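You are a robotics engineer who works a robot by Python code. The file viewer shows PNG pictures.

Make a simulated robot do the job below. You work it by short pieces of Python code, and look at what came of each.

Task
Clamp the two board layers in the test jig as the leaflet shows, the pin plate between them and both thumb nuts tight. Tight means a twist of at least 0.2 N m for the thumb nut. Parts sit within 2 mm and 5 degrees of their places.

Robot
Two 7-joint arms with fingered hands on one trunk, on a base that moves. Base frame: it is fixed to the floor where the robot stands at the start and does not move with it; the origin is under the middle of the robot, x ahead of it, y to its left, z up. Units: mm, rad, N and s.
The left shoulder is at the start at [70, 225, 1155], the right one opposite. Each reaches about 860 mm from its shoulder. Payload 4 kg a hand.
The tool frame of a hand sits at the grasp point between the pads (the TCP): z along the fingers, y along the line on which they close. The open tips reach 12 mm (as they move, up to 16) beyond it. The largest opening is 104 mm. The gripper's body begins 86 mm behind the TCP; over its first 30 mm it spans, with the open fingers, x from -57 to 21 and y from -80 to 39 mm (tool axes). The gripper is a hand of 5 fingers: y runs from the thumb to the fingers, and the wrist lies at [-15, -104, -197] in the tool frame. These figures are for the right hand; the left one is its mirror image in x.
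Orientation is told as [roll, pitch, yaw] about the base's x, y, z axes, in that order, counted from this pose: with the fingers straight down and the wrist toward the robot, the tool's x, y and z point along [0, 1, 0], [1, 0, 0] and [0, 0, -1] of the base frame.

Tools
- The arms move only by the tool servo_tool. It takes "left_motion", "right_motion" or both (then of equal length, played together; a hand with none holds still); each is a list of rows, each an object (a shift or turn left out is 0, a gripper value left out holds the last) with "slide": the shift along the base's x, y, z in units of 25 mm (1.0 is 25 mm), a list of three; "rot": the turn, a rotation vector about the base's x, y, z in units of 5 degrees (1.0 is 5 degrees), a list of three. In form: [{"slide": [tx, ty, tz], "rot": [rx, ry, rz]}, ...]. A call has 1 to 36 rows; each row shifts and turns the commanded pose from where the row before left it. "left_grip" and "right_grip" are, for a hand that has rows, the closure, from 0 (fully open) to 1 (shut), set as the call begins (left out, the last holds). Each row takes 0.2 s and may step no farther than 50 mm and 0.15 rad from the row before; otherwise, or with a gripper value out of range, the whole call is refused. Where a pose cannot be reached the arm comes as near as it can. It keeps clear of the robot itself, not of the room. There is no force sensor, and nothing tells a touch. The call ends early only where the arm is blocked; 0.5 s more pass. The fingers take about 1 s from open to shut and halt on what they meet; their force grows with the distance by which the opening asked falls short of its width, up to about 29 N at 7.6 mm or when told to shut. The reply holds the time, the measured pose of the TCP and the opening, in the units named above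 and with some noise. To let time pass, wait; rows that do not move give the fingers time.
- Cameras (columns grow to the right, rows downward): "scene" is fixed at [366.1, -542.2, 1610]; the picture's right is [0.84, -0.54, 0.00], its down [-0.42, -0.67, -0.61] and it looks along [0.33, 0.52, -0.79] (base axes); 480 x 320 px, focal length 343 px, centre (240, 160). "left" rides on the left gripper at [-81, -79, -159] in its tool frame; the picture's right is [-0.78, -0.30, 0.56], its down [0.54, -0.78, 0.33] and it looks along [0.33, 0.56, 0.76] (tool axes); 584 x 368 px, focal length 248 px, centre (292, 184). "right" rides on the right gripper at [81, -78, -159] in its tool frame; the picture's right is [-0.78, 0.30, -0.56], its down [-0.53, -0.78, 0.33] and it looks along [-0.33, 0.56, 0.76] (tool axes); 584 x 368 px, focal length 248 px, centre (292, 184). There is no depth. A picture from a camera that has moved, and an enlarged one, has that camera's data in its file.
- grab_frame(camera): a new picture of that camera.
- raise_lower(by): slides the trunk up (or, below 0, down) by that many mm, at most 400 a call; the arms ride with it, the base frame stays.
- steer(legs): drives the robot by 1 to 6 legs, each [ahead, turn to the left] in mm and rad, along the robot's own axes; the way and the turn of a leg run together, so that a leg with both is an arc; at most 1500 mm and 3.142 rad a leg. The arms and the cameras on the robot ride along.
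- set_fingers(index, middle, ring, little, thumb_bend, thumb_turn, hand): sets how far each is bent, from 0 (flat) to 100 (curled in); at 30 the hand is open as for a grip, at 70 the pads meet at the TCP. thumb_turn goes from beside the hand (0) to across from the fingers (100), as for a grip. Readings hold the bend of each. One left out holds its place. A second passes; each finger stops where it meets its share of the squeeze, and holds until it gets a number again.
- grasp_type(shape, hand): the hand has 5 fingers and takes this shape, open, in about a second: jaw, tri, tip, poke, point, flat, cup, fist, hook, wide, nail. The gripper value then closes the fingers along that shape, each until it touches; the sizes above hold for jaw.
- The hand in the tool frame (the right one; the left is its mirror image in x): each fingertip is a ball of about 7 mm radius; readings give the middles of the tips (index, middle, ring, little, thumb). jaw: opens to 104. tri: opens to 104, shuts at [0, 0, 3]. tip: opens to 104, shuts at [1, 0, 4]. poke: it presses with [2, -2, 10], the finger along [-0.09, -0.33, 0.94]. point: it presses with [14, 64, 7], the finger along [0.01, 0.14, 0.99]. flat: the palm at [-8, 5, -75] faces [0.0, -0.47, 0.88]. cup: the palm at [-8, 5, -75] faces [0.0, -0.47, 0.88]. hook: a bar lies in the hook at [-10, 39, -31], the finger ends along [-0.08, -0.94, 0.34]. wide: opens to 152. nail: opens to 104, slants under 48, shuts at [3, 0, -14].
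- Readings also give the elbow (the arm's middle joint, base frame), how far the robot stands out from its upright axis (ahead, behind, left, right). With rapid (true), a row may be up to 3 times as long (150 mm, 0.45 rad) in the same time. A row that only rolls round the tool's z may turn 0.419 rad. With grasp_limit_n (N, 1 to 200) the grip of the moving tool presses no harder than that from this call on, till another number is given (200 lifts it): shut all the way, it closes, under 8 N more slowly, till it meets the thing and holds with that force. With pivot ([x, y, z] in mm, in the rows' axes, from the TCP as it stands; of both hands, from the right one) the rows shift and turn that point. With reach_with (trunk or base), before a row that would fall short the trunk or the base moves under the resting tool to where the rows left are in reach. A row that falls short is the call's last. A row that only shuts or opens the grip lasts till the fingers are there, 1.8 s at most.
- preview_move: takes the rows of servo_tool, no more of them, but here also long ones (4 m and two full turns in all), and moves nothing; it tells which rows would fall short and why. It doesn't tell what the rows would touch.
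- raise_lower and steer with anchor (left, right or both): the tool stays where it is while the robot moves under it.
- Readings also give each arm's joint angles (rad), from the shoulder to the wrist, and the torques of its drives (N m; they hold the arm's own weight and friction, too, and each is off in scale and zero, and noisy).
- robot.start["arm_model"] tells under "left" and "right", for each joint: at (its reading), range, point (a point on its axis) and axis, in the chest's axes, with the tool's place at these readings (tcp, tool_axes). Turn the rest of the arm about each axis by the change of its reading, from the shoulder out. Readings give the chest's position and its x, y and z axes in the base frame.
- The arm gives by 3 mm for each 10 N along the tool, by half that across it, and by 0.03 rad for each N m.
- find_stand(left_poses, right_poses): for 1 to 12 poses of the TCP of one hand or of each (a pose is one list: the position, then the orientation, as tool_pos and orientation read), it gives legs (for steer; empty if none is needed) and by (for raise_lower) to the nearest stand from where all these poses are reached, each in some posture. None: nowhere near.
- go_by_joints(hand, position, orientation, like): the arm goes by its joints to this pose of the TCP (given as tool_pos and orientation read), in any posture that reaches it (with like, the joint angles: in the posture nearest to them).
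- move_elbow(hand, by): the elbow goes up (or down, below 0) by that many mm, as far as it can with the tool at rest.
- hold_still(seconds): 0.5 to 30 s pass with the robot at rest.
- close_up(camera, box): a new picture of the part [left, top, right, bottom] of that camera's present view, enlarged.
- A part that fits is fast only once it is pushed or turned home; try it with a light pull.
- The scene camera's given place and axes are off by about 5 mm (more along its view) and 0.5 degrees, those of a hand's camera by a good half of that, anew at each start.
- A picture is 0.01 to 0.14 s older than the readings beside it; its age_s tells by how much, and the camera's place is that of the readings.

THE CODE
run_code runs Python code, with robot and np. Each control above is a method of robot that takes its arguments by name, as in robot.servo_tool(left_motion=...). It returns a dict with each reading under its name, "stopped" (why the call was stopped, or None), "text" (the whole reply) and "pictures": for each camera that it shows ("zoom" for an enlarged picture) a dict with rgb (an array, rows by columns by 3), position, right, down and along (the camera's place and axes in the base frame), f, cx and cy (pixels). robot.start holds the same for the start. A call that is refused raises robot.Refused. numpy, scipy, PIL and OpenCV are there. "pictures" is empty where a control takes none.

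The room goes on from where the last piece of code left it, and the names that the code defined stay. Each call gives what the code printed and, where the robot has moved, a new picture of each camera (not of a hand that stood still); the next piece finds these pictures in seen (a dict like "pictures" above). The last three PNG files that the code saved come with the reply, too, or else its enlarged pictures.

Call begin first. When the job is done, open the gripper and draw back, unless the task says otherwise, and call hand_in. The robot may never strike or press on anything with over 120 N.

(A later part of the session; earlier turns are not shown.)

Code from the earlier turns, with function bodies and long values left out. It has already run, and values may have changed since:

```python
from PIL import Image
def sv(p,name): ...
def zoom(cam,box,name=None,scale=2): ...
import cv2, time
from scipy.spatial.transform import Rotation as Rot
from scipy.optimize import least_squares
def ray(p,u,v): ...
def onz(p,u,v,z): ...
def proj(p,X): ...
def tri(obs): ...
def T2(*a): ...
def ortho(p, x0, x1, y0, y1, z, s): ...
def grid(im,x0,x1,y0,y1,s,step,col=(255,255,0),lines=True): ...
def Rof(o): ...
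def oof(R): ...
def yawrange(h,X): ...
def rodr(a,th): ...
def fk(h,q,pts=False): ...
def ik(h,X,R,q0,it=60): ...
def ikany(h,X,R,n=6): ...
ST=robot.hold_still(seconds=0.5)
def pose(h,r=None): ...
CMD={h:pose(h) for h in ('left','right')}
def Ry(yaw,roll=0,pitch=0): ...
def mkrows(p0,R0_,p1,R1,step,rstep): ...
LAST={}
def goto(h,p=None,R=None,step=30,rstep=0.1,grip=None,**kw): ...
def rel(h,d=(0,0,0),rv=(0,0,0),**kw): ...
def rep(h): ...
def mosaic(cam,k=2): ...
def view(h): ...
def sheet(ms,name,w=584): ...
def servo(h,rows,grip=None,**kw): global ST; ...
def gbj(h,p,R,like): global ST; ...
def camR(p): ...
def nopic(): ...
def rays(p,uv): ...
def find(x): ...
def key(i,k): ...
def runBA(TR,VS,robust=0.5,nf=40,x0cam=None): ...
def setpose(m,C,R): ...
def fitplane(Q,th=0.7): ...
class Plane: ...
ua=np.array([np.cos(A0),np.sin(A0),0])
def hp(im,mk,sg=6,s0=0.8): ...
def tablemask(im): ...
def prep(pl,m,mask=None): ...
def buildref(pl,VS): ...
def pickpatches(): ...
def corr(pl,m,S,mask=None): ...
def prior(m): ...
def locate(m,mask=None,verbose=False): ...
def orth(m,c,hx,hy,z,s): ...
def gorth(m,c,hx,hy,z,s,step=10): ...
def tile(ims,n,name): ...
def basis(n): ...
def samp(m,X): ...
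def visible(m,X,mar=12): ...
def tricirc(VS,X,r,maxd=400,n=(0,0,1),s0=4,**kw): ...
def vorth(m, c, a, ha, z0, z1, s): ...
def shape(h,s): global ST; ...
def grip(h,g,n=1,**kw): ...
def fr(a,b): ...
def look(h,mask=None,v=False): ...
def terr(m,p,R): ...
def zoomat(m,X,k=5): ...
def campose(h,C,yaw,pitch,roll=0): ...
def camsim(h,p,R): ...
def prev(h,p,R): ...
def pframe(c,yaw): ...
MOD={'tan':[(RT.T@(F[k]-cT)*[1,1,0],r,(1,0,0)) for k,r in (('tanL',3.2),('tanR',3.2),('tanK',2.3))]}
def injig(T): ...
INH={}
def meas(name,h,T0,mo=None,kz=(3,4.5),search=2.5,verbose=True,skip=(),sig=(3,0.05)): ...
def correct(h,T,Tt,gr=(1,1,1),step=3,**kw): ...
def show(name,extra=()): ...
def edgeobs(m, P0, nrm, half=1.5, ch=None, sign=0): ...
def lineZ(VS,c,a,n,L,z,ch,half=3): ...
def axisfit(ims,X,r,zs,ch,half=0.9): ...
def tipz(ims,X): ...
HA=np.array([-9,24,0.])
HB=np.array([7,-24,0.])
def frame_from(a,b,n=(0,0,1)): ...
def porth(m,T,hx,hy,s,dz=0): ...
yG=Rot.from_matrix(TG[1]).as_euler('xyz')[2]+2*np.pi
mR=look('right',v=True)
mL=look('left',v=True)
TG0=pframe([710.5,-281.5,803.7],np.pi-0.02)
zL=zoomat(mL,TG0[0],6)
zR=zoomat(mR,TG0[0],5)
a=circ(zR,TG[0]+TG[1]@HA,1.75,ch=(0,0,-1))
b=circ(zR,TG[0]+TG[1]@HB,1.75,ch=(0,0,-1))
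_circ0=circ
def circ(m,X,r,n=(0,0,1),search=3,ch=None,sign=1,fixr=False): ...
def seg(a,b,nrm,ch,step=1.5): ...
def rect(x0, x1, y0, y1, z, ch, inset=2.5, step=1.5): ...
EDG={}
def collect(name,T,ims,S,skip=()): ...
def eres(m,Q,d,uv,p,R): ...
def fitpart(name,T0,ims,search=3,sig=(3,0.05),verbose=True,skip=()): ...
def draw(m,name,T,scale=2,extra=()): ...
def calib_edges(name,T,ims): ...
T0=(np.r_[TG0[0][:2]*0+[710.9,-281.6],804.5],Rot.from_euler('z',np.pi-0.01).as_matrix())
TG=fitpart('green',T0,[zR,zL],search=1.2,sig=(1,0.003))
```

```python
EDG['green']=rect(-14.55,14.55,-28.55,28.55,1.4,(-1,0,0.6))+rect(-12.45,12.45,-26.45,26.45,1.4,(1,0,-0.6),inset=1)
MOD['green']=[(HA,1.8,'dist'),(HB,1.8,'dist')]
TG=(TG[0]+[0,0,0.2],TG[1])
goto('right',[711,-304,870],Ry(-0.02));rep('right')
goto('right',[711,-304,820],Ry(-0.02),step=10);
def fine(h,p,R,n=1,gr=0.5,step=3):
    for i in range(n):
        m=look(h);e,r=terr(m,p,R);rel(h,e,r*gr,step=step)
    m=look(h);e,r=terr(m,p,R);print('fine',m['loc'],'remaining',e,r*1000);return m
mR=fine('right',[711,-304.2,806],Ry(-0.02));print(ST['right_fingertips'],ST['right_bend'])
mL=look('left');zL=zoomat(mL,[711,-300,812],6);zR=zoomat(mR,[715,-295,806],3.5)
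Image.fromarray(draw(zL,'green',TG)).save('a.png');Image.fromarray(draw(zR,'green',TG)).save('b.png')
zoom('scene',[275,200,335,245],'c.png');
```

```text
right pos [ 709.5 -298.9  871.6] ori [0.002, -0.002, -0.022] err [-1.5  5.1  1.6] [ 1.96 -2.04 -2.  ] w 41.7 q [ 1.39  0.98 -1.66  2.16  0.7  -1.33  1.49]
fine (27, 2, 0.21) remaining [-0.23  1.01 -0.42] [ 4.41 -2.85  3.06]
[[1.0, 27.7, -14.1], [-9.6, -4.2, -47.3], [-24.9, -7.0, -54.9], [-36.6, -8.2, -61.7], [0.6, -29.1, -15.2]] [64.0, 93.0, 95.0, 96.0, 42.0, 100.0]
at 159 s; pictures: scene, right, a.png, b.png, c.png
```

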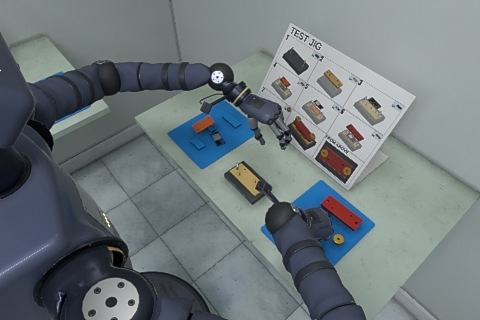

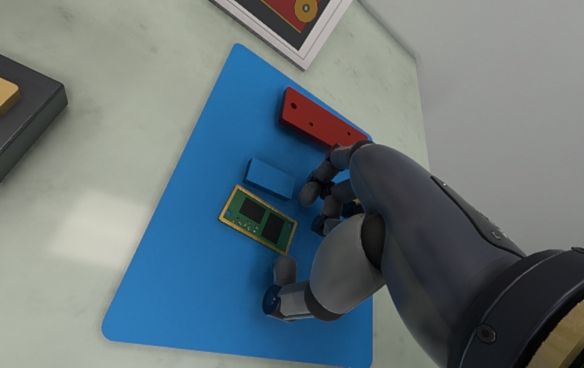

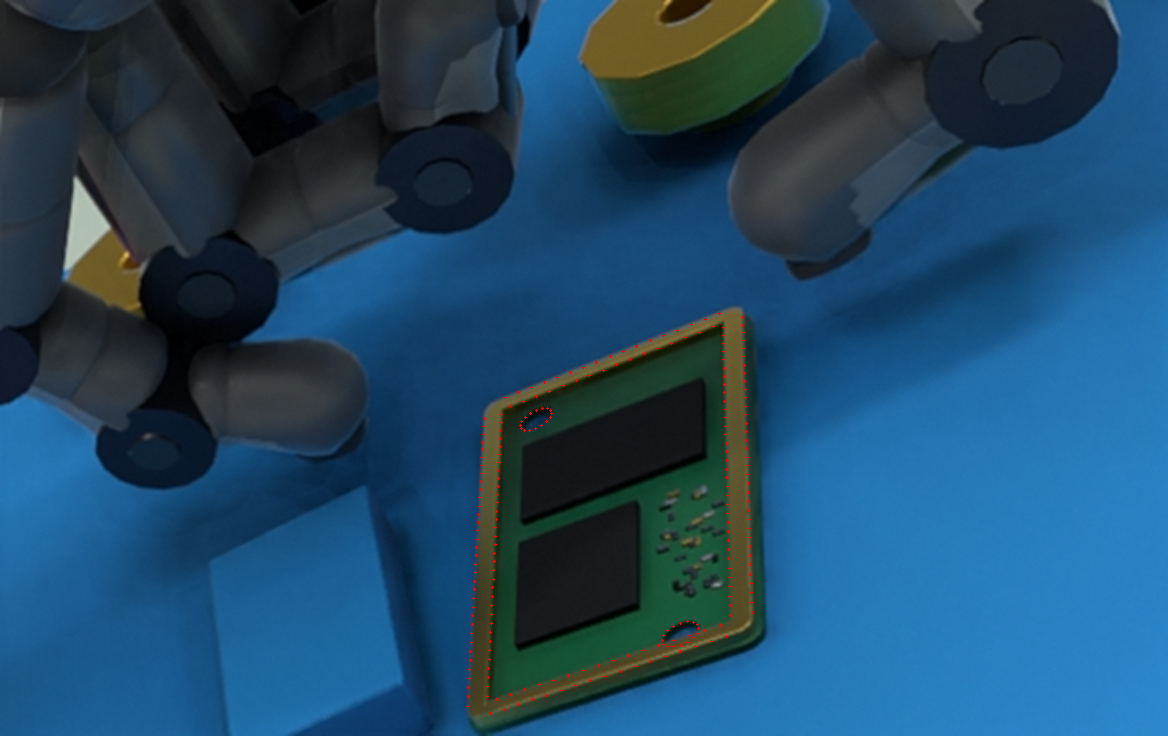

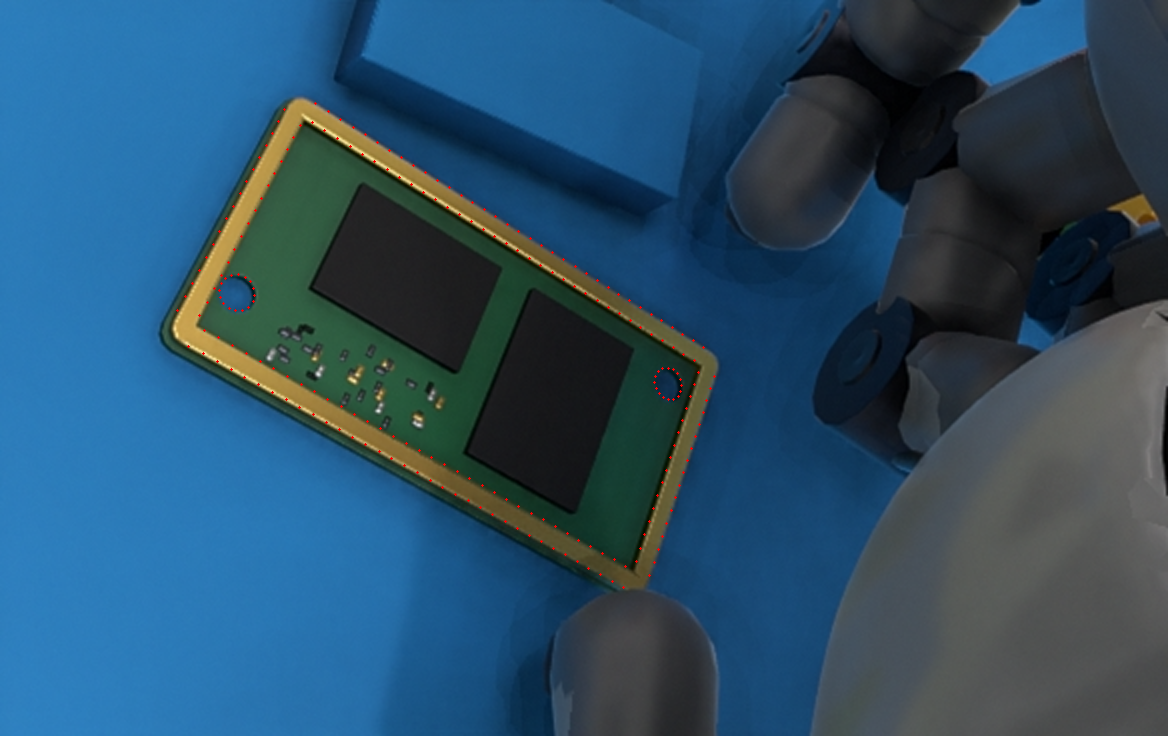

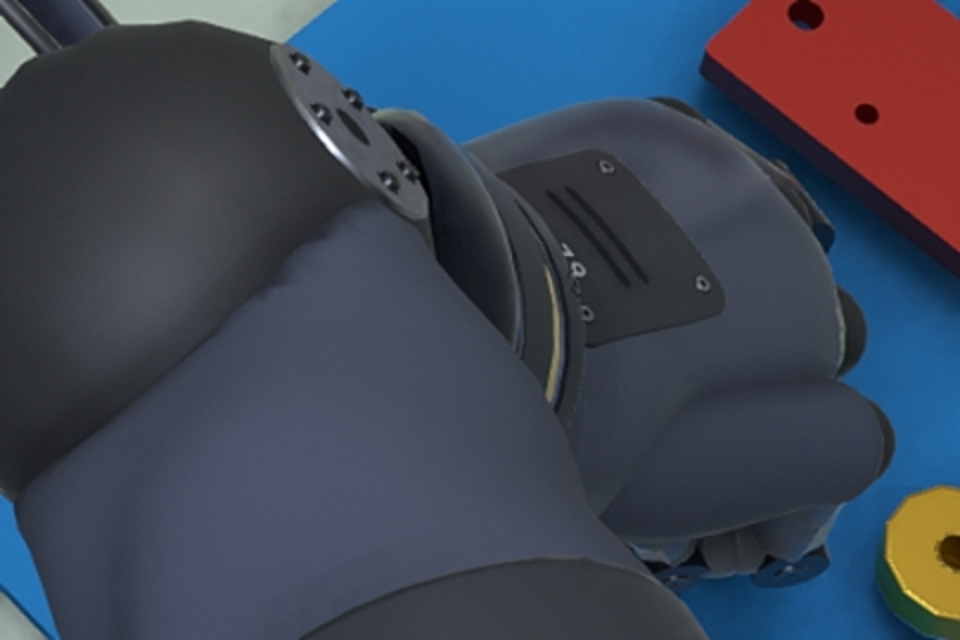

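```python
rel('right',[0,0.8,-5],step=2.5);m=look('right');print(CMD['right'][0],m['T'][0],m['loc'],ST['right_fingertips'][0],ST['right_fingertips'][4],ST['right_joint torques'])
for i in range(4):
    rel('right',[0,0,-1.6],step=1);m=look('right');print(CMD['right'][0],m['T'][0],oof(m['T'][1])*1000,ST['right_fingertips'][0],ST['right_fingertips'][4],ST['right_joint torques'])
mR=m
zL=zoomat(mL,[711,-300,812],6);zR=zoomat(mR,[715,-295,806],3.5)
Image.fromarray(draw(zL,'green',TG)).save('a.png');Image.fromarray(draw(zR,'green',TG)).save('b.png')
```

```text
[ 711.69 -307.38  799.88] [ 711.43 -303.07  801.39] (26, 2, 0.21) [1.0, 27.7, -14.1] [0.6, -29.1, -15.2] [14.25, 2.74, 7.93, 0.62, -0.57, 0.07, 0.15]
[ 711.69 -307.38  798.28] [ 710.79 -302.91  800.37] [ -5.6    3.23 -22.93] [1.0, 27.7, -14.1] [0.6, -29.1, -15.2] [14.29, 1.6, 7.84, 0.83, -0.57, -0.02, 0.2]
[ 711.69 -307.38  796.68] [ 710.41 -303.73  799.02] [ -4.93   3.38 -23.  ] [1.0, 27.7, -14.1] [0.6, -29.1, -15.2] [14.1, 2.38, 7.99, 0.51, -0.6, 0.08, 0.16]
[ 711.69 -307.38  795.08] [ 710.75 -304.01  797.09] [ -5.16   3.32 -23.09] [1.0, 27.7, -14.1] [0.6, -29.1, -15.2] [14.05, 1.61, 7.82, 0.56, -0.57, 0.05, 0.19]
[ 711.69 -307.38  793.48] [ 710.99 -304.01  796.65] [ -4.54   1.69 -23.07] [1.4, 27.5, -13.6] [0.6, -29.1, -15.2] [13.13, 1.67, 7.36, 0.53, -0.41, 0.06, 0.16]
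at 162 s; pictures: scene, right, a.png, b.png
```

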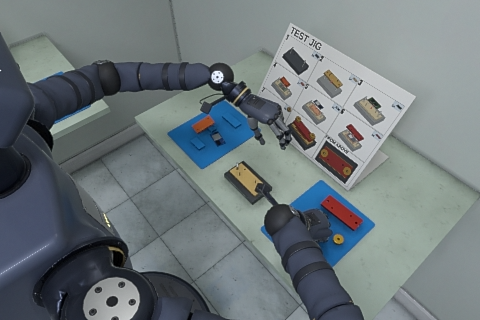

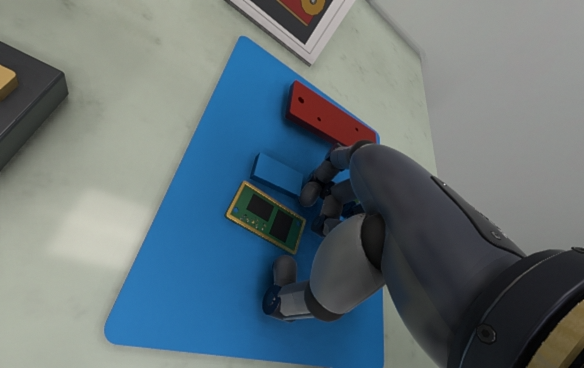

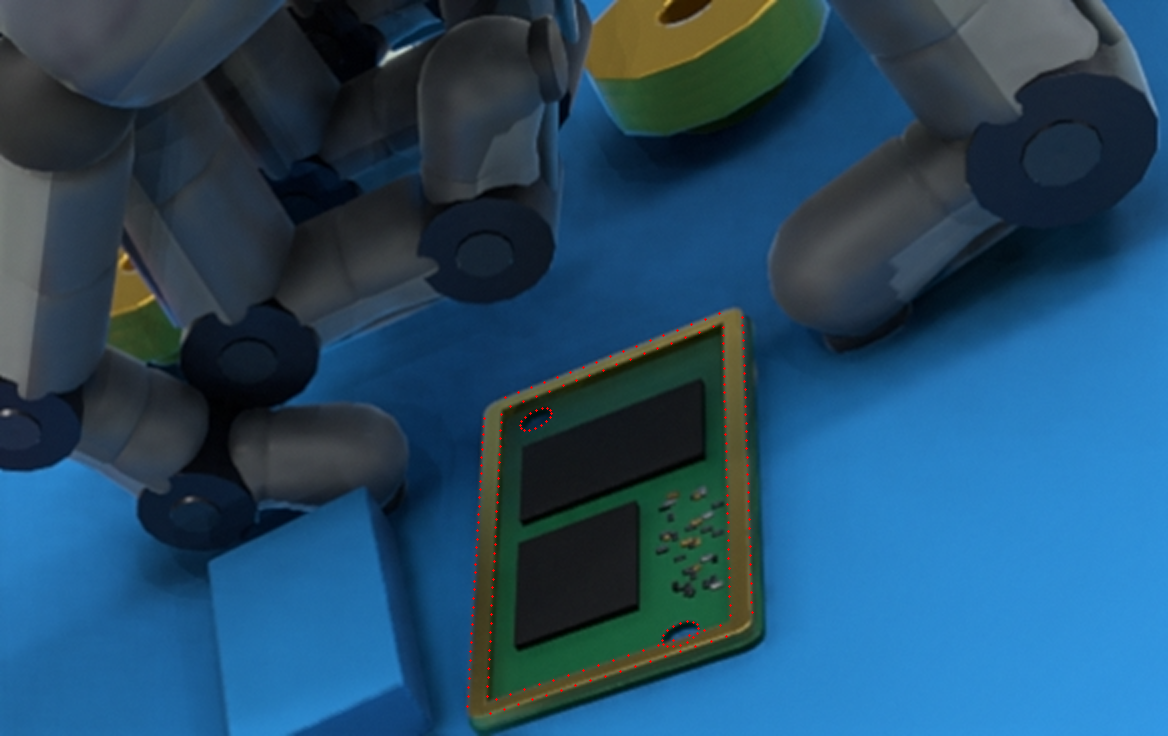

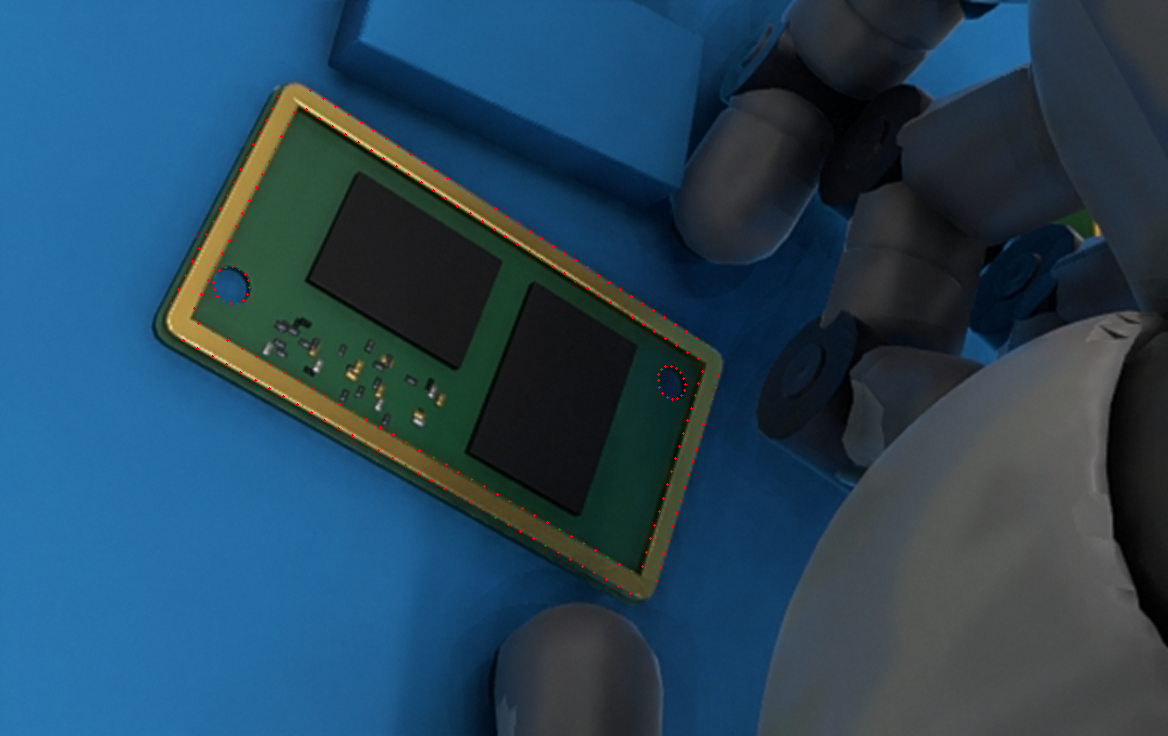

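```python
rel('right',[0,0,-0.8],step=1)
grip('right',1.0,grasp_limit_n=5);print(ST['right_width'],ST['right_fingertips'],ST['right_bend'])
mR=look('right');print(mR['T'][0])
zL=zoomat(mL,[711,-300,812],6);zR=zoomat(mR,[715,-295,806],3.5)
T=fitpart('green',TG,[zR,zL],search=2.5);print(T[0],Rot.from_matrix(T[1]).as_euler('xyz')*[1000,1000,1])
Image.fromarray(draw(zL,'green',T)).save('a.png');Image.fromarray(draw(zR,'green',T)).save('b.png')
```

```text
33.6 [[2.2, 22.5, -13.2], [-9.6, -4.2, -47.3], [-24.9, -7.0, -54.9], [-36.6, -8.2, -61.7], [0.6, -24.3, -15.3]] [70.0, 93.0, 95.0, 96.0, 46.0, 100.0]
[ 712.48 -304.17  796.8 ]
green circ [(0, 0), (0, 1), (1, 0), (1, 1)] res [-0.15  0.28 -0.12  0.17 -0.05  0.02 -0.14  0.05] edges 354 med 0.10
[ 711.89 -282.    804.76] [ 3.03  0.82 -3.13]
at 163 s; pictures: scene, right, a.png, b.png
```

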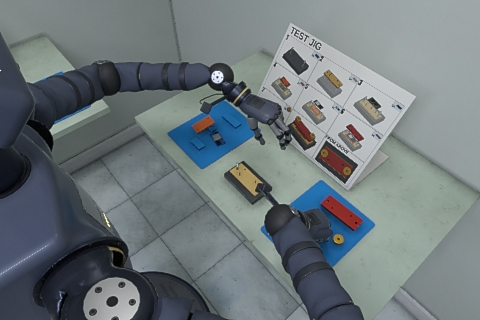

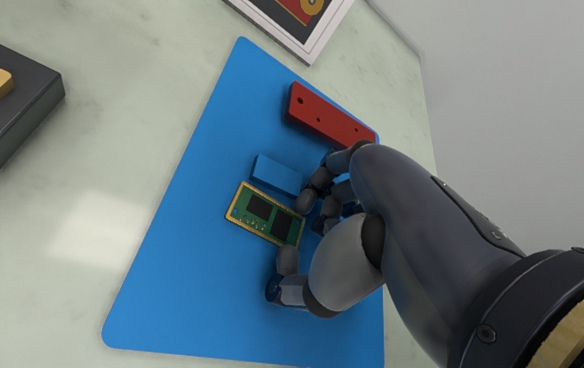

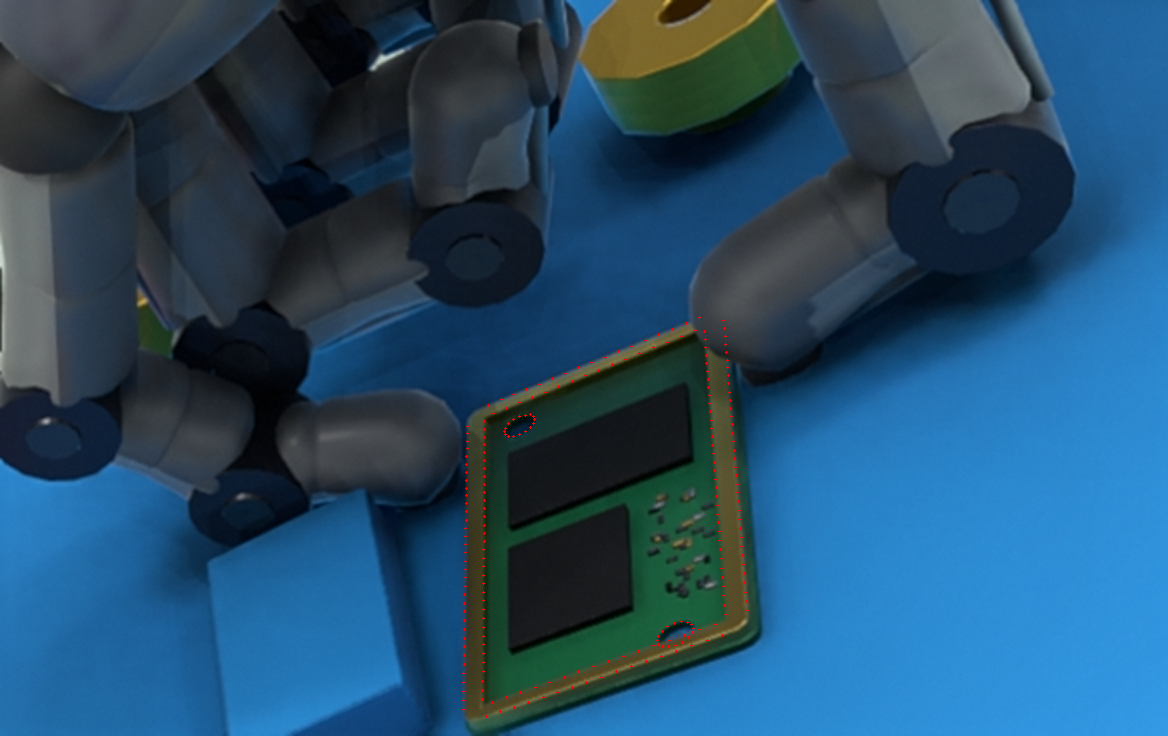

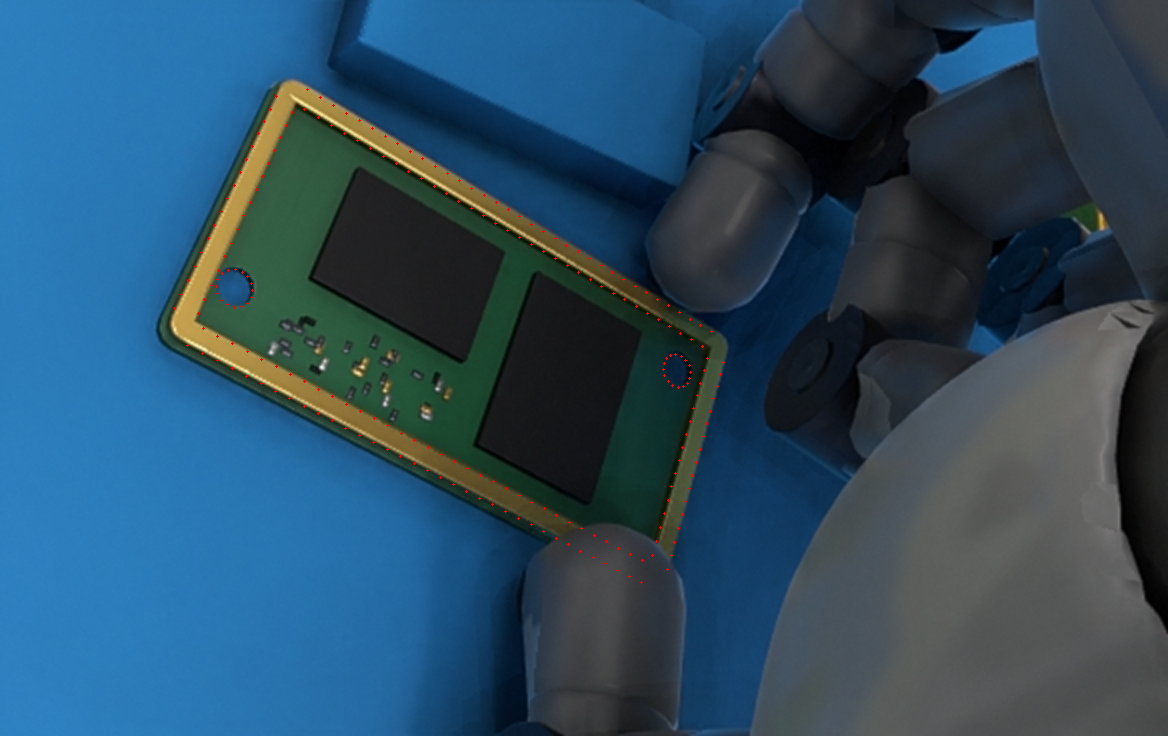

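```python
def gstate(h):
    ft=np.array(ST[h+'_fingertips']);print('w',ST[h+'_width'],'idx',ft[0],'mid',ft[1],'th',ft[4],ST[h+'_bend'],'tq',ST[h+'_joint torques'])
for i in range(2):
    servo('right',[{'slide':[0,0,0]}]*5);gstate('right')
def chk(name,h,T0,mo,X=None,search=2.5,k=(3.5,6)):
    m=look(h);X=T0[0] if X is None else X
    ims=[zoomat(m,X,k[0])]+([zoomat(mo,X,k[1])] if mo is not None else [])
    T=fitpart(name,T0,ims,search=search);print('tool',m['T'][0],m['loc'],'part',T[0],Rot.from_matrix(T[1]).as_euler('xyz')*[1000,1000,1])
    INH[h]=(m['T'][1].T@(T[0]-m['T'][0]),m['T'][1].T@T[1]);LAST['ims']=ims;LAST['T']=T
    return T
T=chk('green','right',T,mL,X=[712,-295,808]);show('green')
```

```text
w 25.1 idx [  3.1  19.8 -14.7] mid [ -8.9  -2.7 -56.8] th [  1.6 -20.9 -14.8] [71.0, 99.0, 100.0, 100.0, 50.0, 100.0] tq [12.12, 1.51, 5.66, 1.04, -0.08, 0.08, 0.08]
w 25.1 idx [  3.1  19.8 -14.7] mid [ -9.   -2.7 -57.5] th [  1.6 -20.9 -14.8] [71.0, 100.0, 100.0, 100.0, 50.0, 100.0] tq [12.12, 1.61, 5.71, 1.09, -0.09, 0.09, 0.09]
green circ [(0, 0), (0, 1), (1, 0), (1, 1)] res [-0.05 -0.01  0.05 -0.    0.03  0.06  0.02  0.06] edges 349 med 0.05
tool [ 712.06 -304.16  796.61] (24, 2, 0.17) part [ 712.   -282.15  804.54] [ 2.75  3.65 -3.13]
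at 166 s; pictures: scene, a.png, b.png
```

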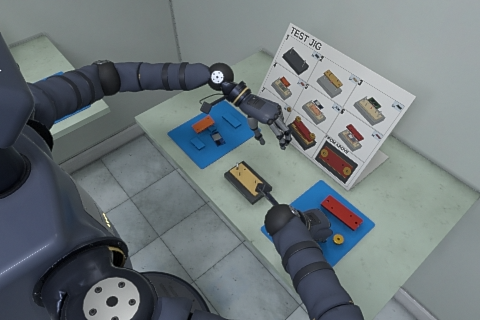

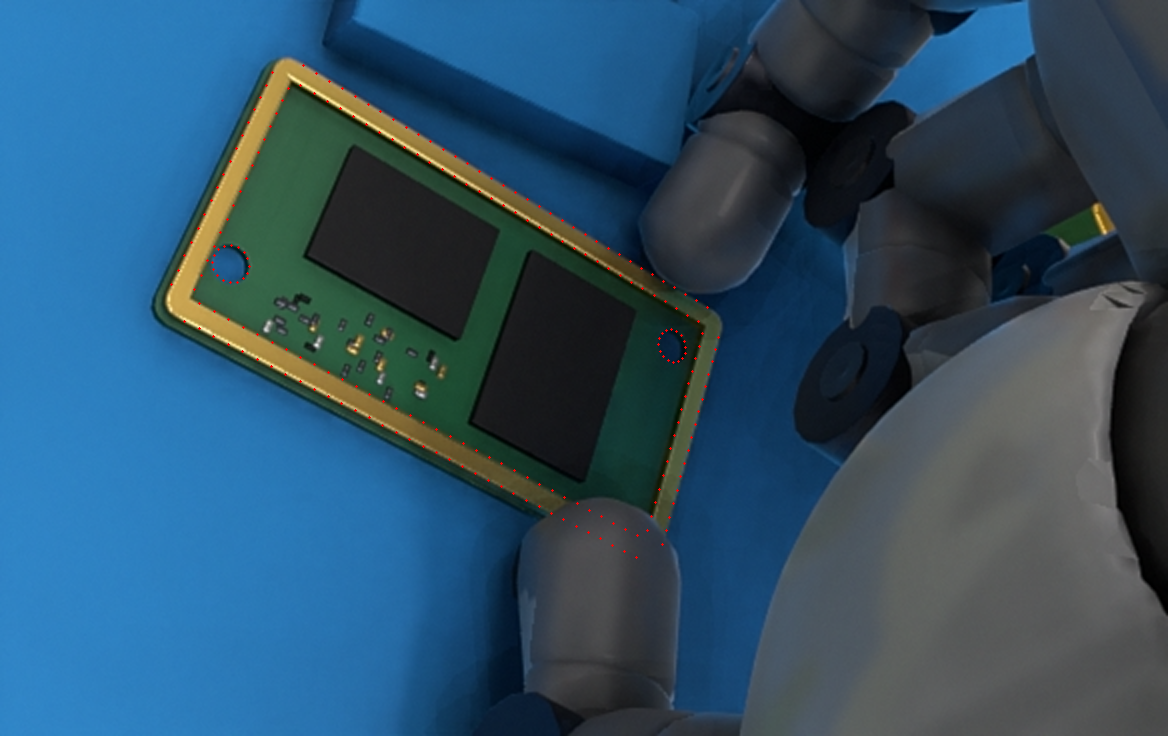

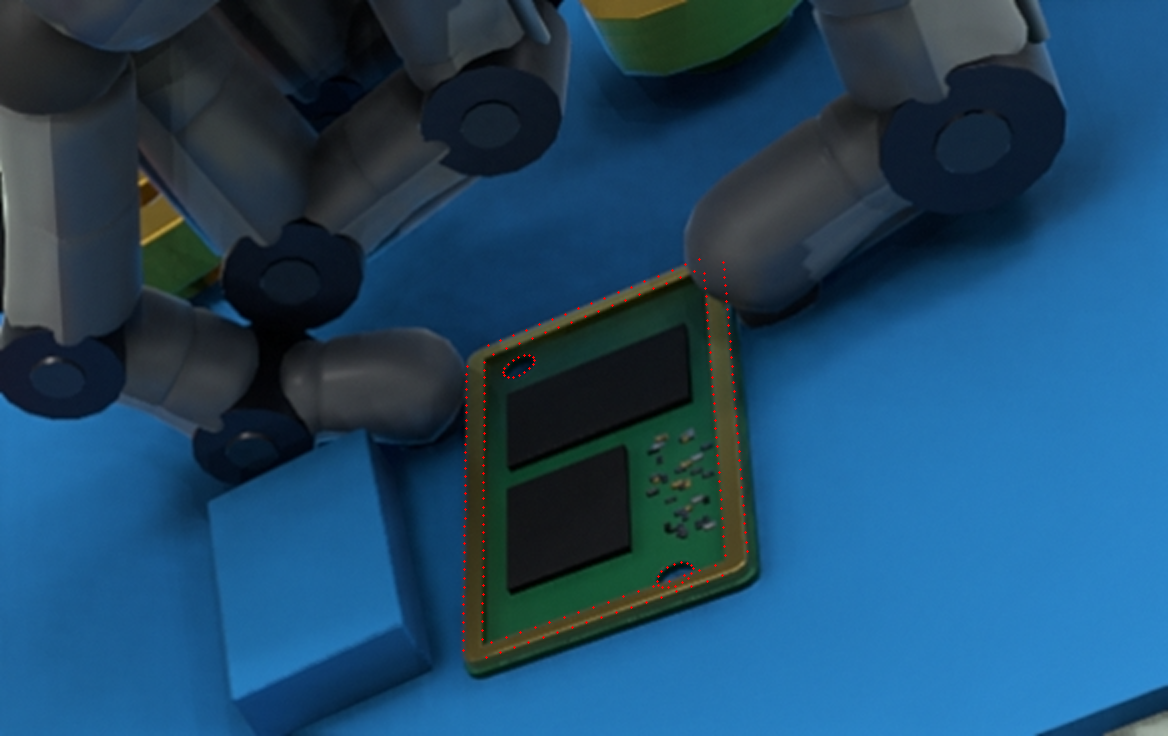

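```python
for dz in (2.5,2.5):
    rel('right',[0,0,dz],step=1.3);gstate('right')
    T=chk('green','right',T,mL,X=[712,-295,808])
show('green')
```

```text
w 25.1 idx [  2.1  19.  -13.9] mid [ -9.   -2.7 -57.5] th [  1.6 -20.9 -14.8] [71.0, 100.0, 100.0, 100.0, 50.0, 100.0] tq [13.9, 1.92, 7.25, 1.44, -0.24, 0.08, 0.09]
green circ [(0, 0), (0, 1), (1, 0), (1, 1)] res [-0.1   0.01 -0.02  0.06 -0.    0.01 -0.08  0.06] edges 347 med 0.04
tool [ 711.85 -304.17  797.14] (24, 2, 0.21) part [ 711.74 -282.21  804.68] [ 4.42 -1.78 -3.13]
w 24.2 idx [  2.8  18.9 -13.4] mid [ -9.   -2.7 -57.5] th [  1.6 -20.9 -14.8] [71.0, 100.0, 100.0, 100.0, 50.0, 100.0] tq [15.18, 2.04, 8.37, 0.86, -0.56, 0.08, 0.16]
green circ [(0, 0), (0, 1), (1, 1)] res [-0.1   0.07 -0.04  0.11 -0.06  0.03] edges 349 med 0.06
tool [ 710.97 -304.08  799.45] (25, 2, 0.23) part [ 710.65 -282.08  805.93] [ 42.09 -14.13  -3.13]
at 167 s; pictures: scene, a.png, b.png
```

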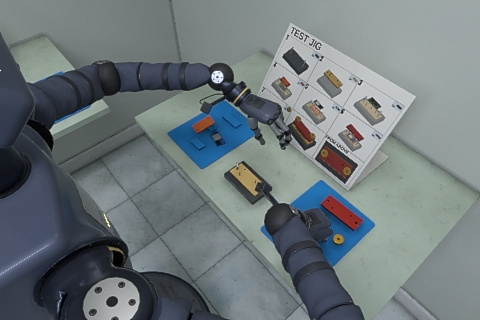

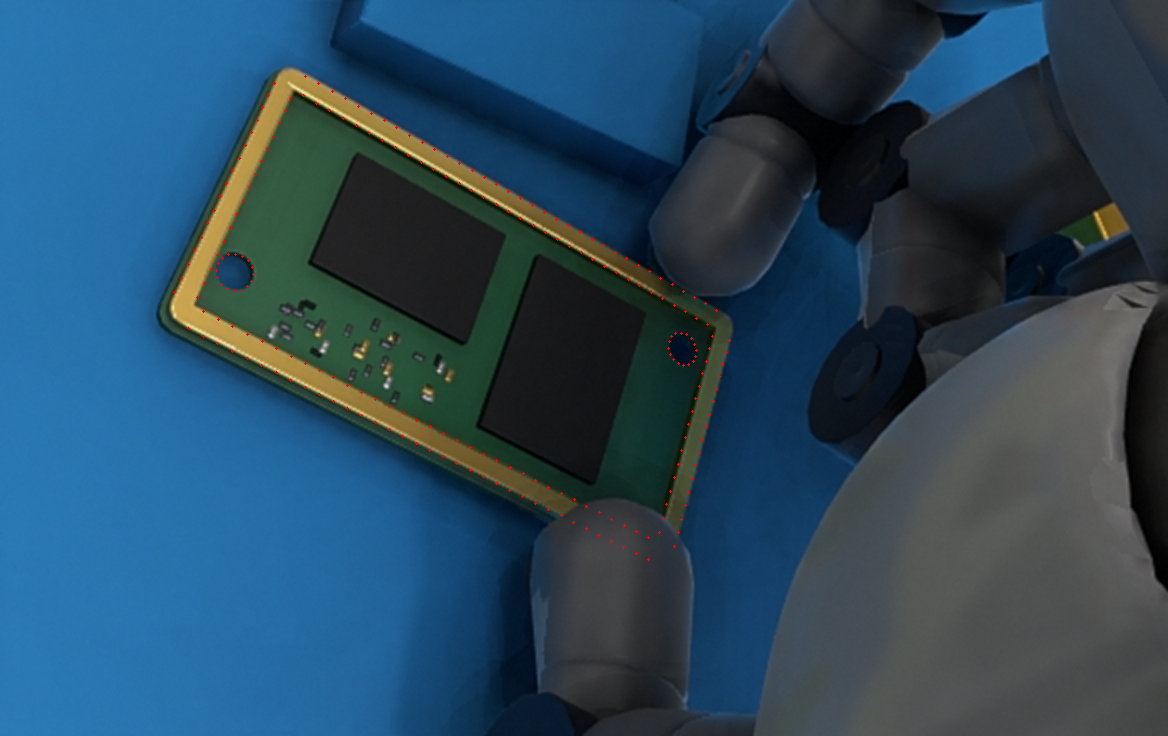

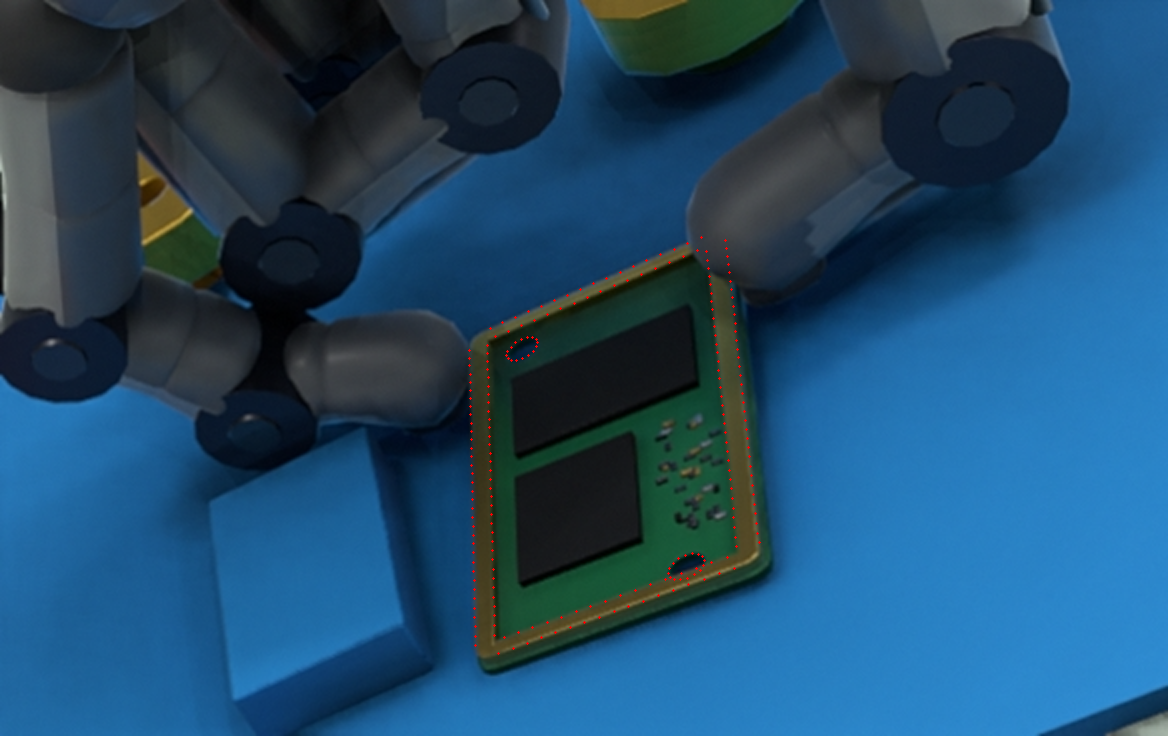

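```python
def inhand(h):
    m=look(h);q,Rq=INH[h];return (m['T'][0]+m['T'][1]@q,m['T'][1]@Rq)
rel('right',[-6,-1.5,0],step=2);gstate('right')
T=chk('green','right',inhand('right'),mL)
rel('right',[-32,0,0],step=3);gstate('right')
T=chk('green','right',inhand('right'),mL,search=4)
show('green')
```

```text
w 24.1 idx [  1.6  18.7 -13.4] mid [ -9.3  -3.9 -53.3] th [  1.6 -20.9 -14.8] [71.0, 97.0, 99.0, 100.0, 50.0, 100.0] tq [14.34, 1.7, 7.84, 0.69, -0.59, 0.05, 0.19]
green circ [(0, 0), (0, 1), (1, 1)] res [-0.16  0.16 -0.15  0.36 -0.12  0.05] edges 355 med 0.10
tool [ 706.03 -305.23  799.09] (25, 2, 0.15) part [ 705.86 -283.35  805.49] [ 43.81 -17.38   3.14]
w 24.1 idx [  1.6  18.7 -13.4] mid [ -9.3  -3.9 -53.3] th [  1.6 -20.9 -14.8] [71.0, 97.0, 99.0, 100.0, 50.0, 100.0] tq [12.89, 3.14, 7.16, 1.25, -0.6, -0.02, 0.2]
green circ [(0, 0), (0, 1), (1, 0), (1, 1)] res [-0.01  0.01 -0.01  0.03  0.05  0.05 -0.02  0.1 ] edges 355 med 0.04
tool [ 673.77 -305.39  798.75] (27, 2, 0.17) part [ 673.66 -283.34  805.83] [ 32.79 -15.96   3.14]
at 171 s; pictures: scene, right, a.png, b.png
```

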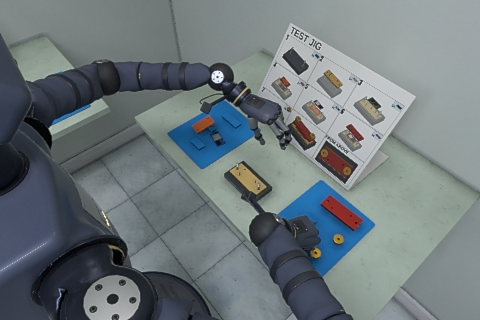

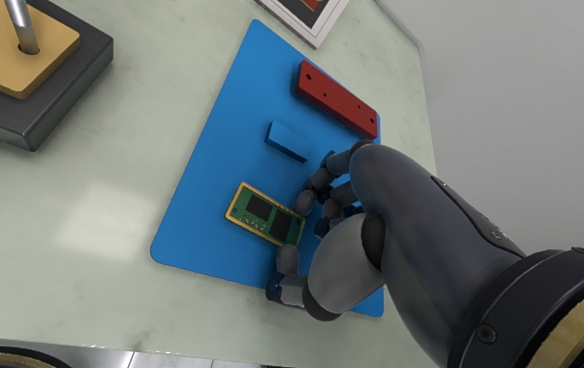

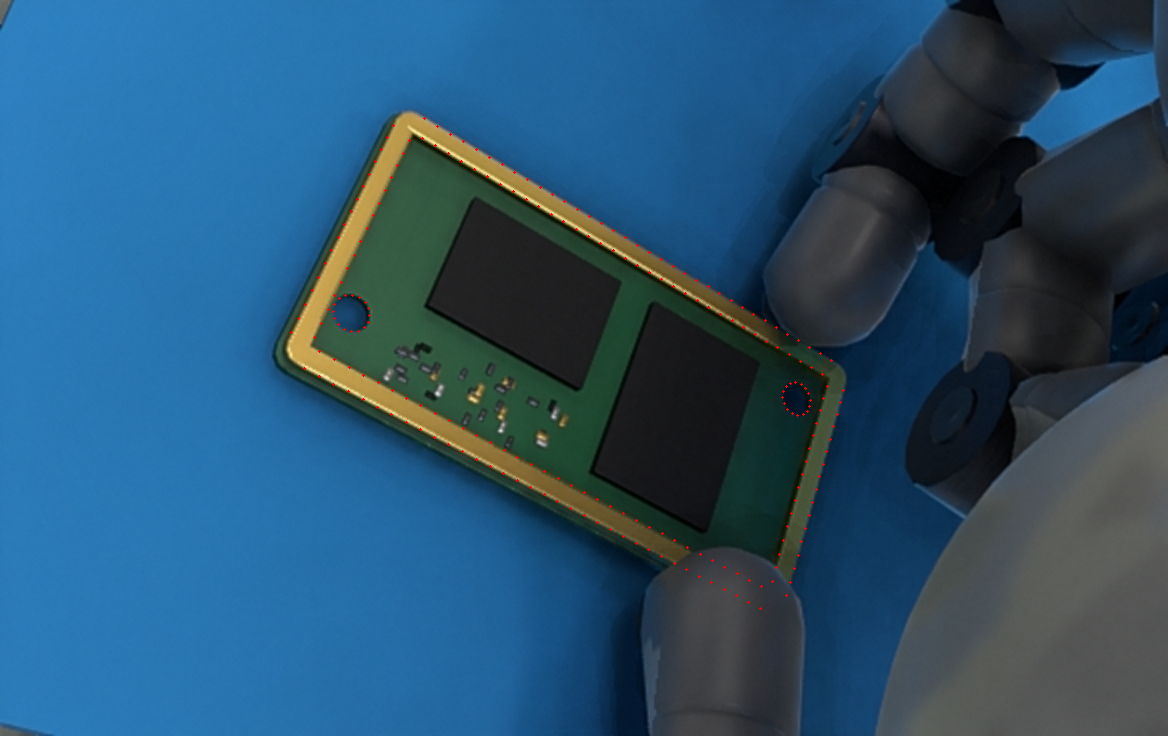

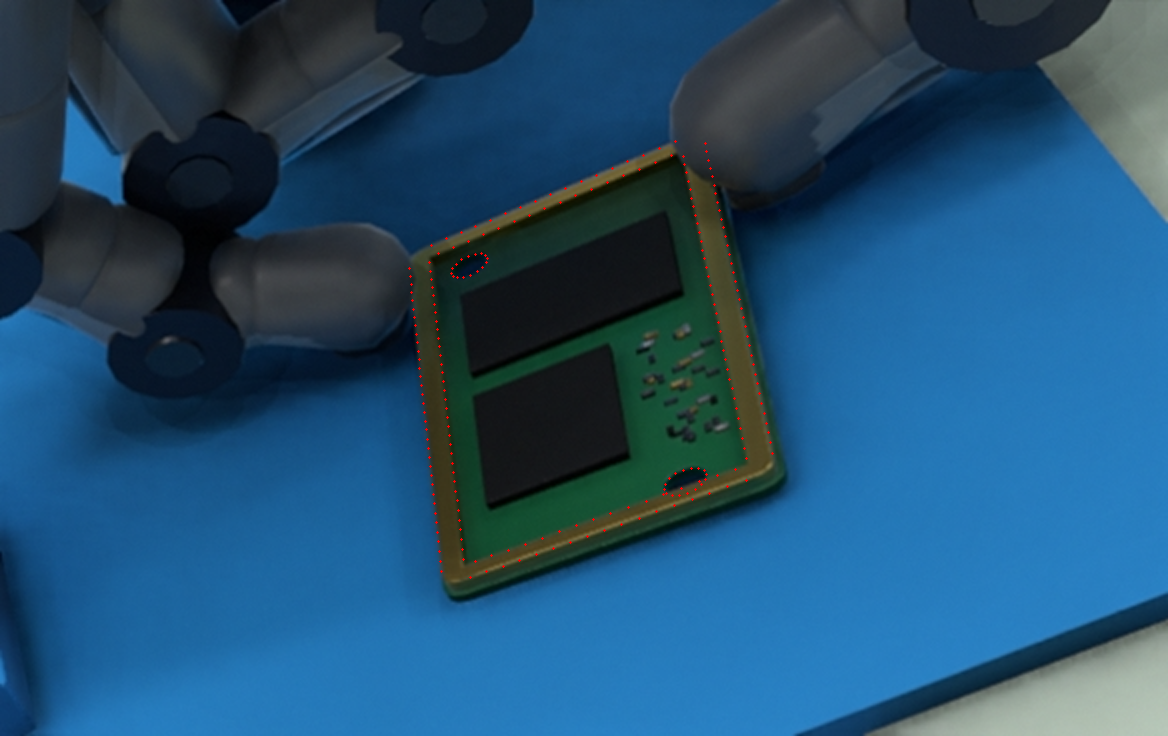

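```python
rel('right',[-9,0,0],step=3)
rel('right',[0,0,-1],step=1)
grip('right',0.6);gstate('right')
T=chk('green','right',inhand('right'),mL,search=3)
rel('right',[0,0,20],step=5)
goto('right',[665,-285,865],Ry(0.1),step=15)
TG=chk('green','right',T,mL,search=2)
yG=Rot.from_matrix(TG[1]).as_euler('xyz')[2]%(2*np.pi);print(yG)
goto('right',[665,-285,865],Ry(1.6));goto('right',[TG[0][0],TG[0][1],850],Ry(yG));rep('right')
T=chk('green','right',TG,mL,search=2);show('green')
```

```text
w 40.9 idx [  0.6  28.2 -12.3] mid [ -8.9  -3.5 -47. ] th [  0.7 -29.8 -14.4] [63.0, 93.0, 96.0, 98.0, 42.0, 100.0] tq [13.25, 2.63, 7.31, 1.21, -0.55, -0.04, 0.17]
green circ [(0, 0), (0, 1), (1, 0), (1, 1)] res [-0.01  0.04 -0.06  0.04 -0.01  0.04 -0.    0.01] edges 378 med 0.04
tool [ 664.57 -304.64  798.42] (27, 1, 0.17) part [ 663.76 -282.91  804.77] [ 0.27  1.37 -3.12]
green circ [(0, 0), (0, 1), (1, 0), (1, 1)] res [ 0.09 -0.01  0.02 -0.05  0.03  0.17  0.06  0.06] edges 387 med 0.05
tool [ 664.95 -280.37  865.6 ] (40, 16, 0.17) part [ 663.74 -282.87  804.74] [-1.08  2.9  -3.12]
3.159428600251571
right pos [ 662.7 -279.3  852. ] ori [-0.006, -0.001, -3.128] err [-1.04  3.57  2.  ] [ 5.98  1.09 -4.25] w 41.3 q [ 1.47  0.6  -1.73  1.44  2.05 -1.71 -2.19]
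green circ [(0, 0), (0, 1), (1, 0), (1, 1)] res [-0.    0.23 -0.05  0.31  0.05 -0.2   0.05 -0.02] edges 390 med 0.14
tool [ 663.6  -279.84  851.86] (3, 0, 0.18) part [ 663.75 -283.32  804.64] [ 1.83  6.93 -3.12]
at 183 s; pictures: scene, right, a.png, b.png
```

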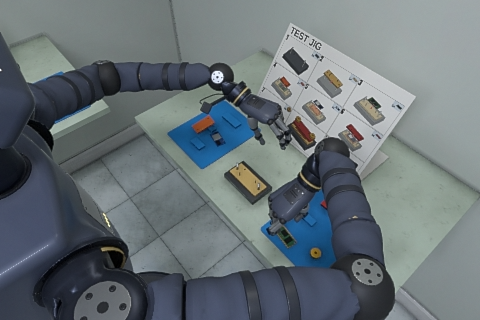

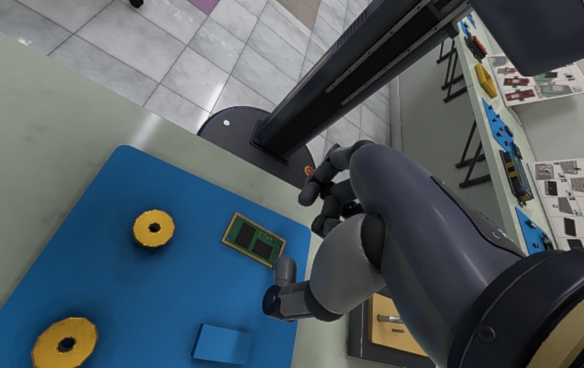

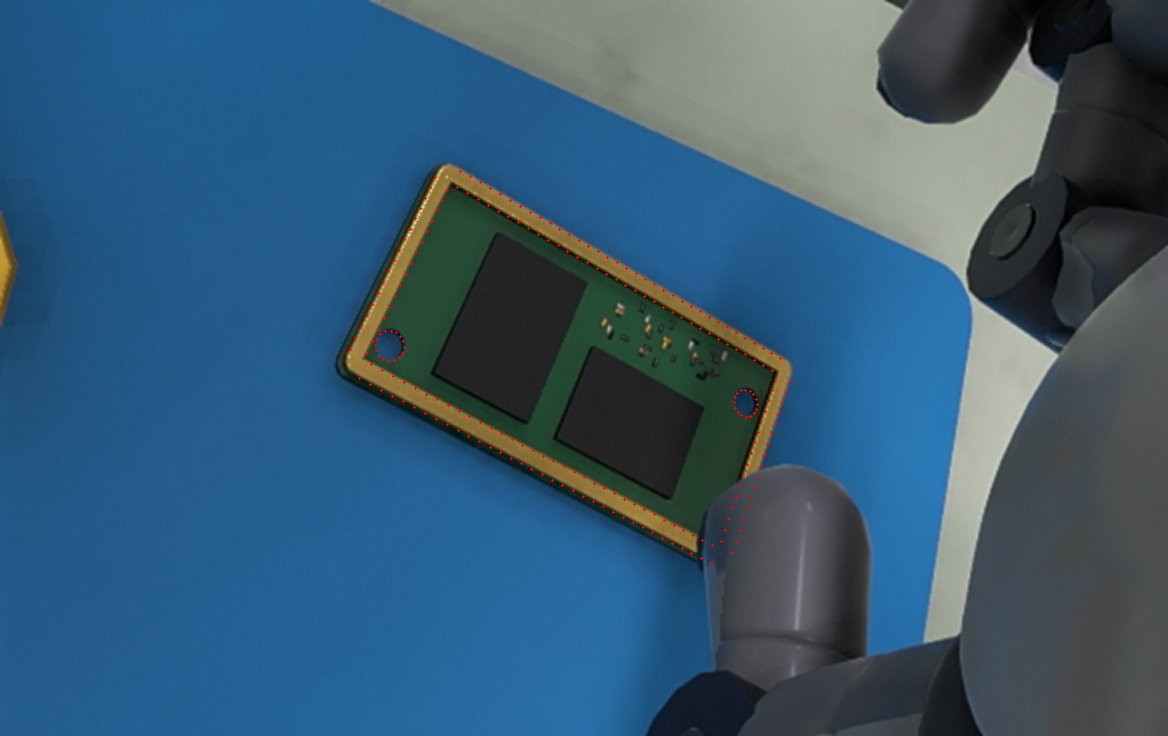

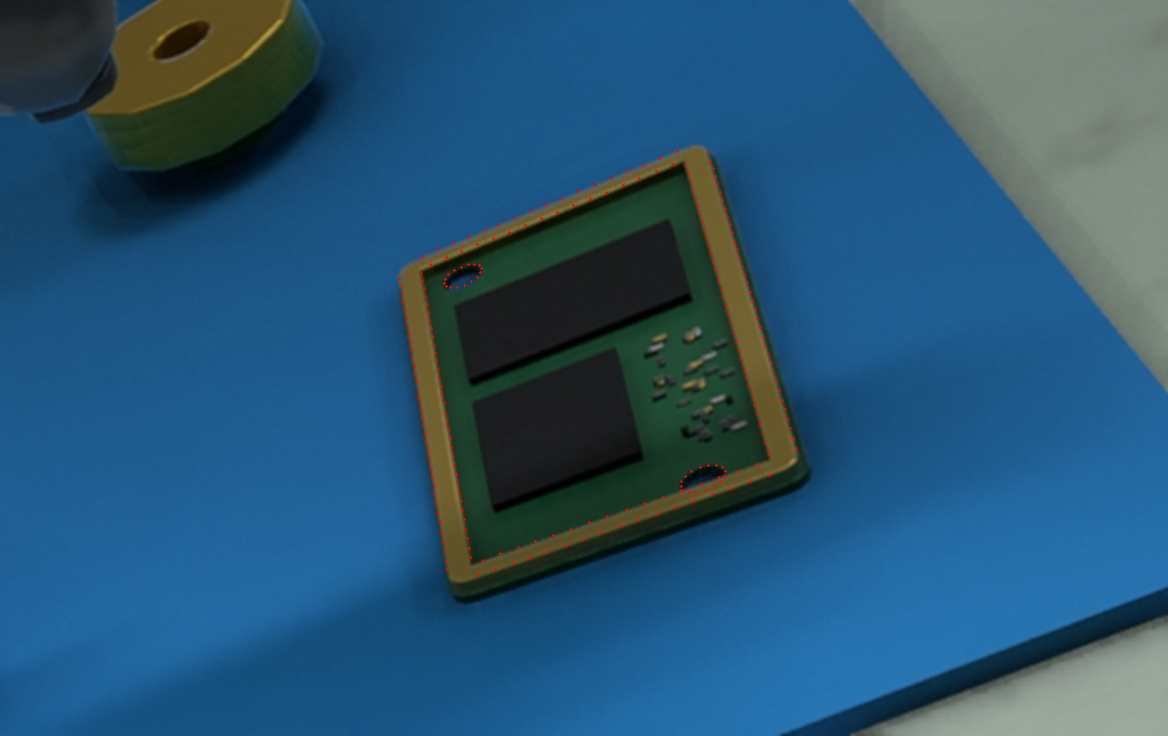

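```python
Rg=Ry(yG);tp=TG[0]-Rg@[1.8,0,0]
rel('right',[0,-1,-30],step=8)
fine('right',np.r_[tp[:2],806],Rg)
T=chk('green','right',TG,mL,search=2)
assert np.linalg.norm(T[0]-TG[0])<1.5
m=fine('right',np.r_[tp[:2],799],Rg,step=2);gstate('right')
T=chk('green','right',TG,mL,search=2,X=TG[0]+[8,0,5],k=(3,4.5));show('green')
```

```text
fine (2, 0, 0.45) remaining [-1.5   0.93 -0.09] [ 5.28 -0.47 -0.64]
green circ [(0, 0), (0, 1), (1, 1)] res [-0.02 -0.06 -0.05 -0.04 -0.1   0.15] edges 325 med 0.04
tool [ 665.46 -281.7   806.43] (2, 0, 0.24) part [ 663.75 -283.37  804.55] [-1.08  0.68 -3.12]
fine (3, 0, 0.25) remaining [0.65 0.42 0.53] [ 2.77  0.01 -0.11]
w 41.3 idx [  0.6  28.2 -12.3] mid [ -8.9  -3.5 -47. ] th [  2.2 -28.5 -15. ] [63.0, 93.0, 95.0, 96.0, 42.0, 100.0] tq [19.35, -0.09, 7.54, -0.4, 0.28, -0.3, 0.13]
green circ [(0, 0), (0, 1), (1, 1)] res [-0.   -0.07 -0.12 -0.   -0.02  0.1 ] edges 243 med 0.05
tool [ 663.08 -281.4   798.57] (3, 0, 0.33) part [ 663.74 -283.11  804.69] [ 0.69 -0.63 -3.12]
at 187 s; pictures: scene, right, a.png, b.png
```

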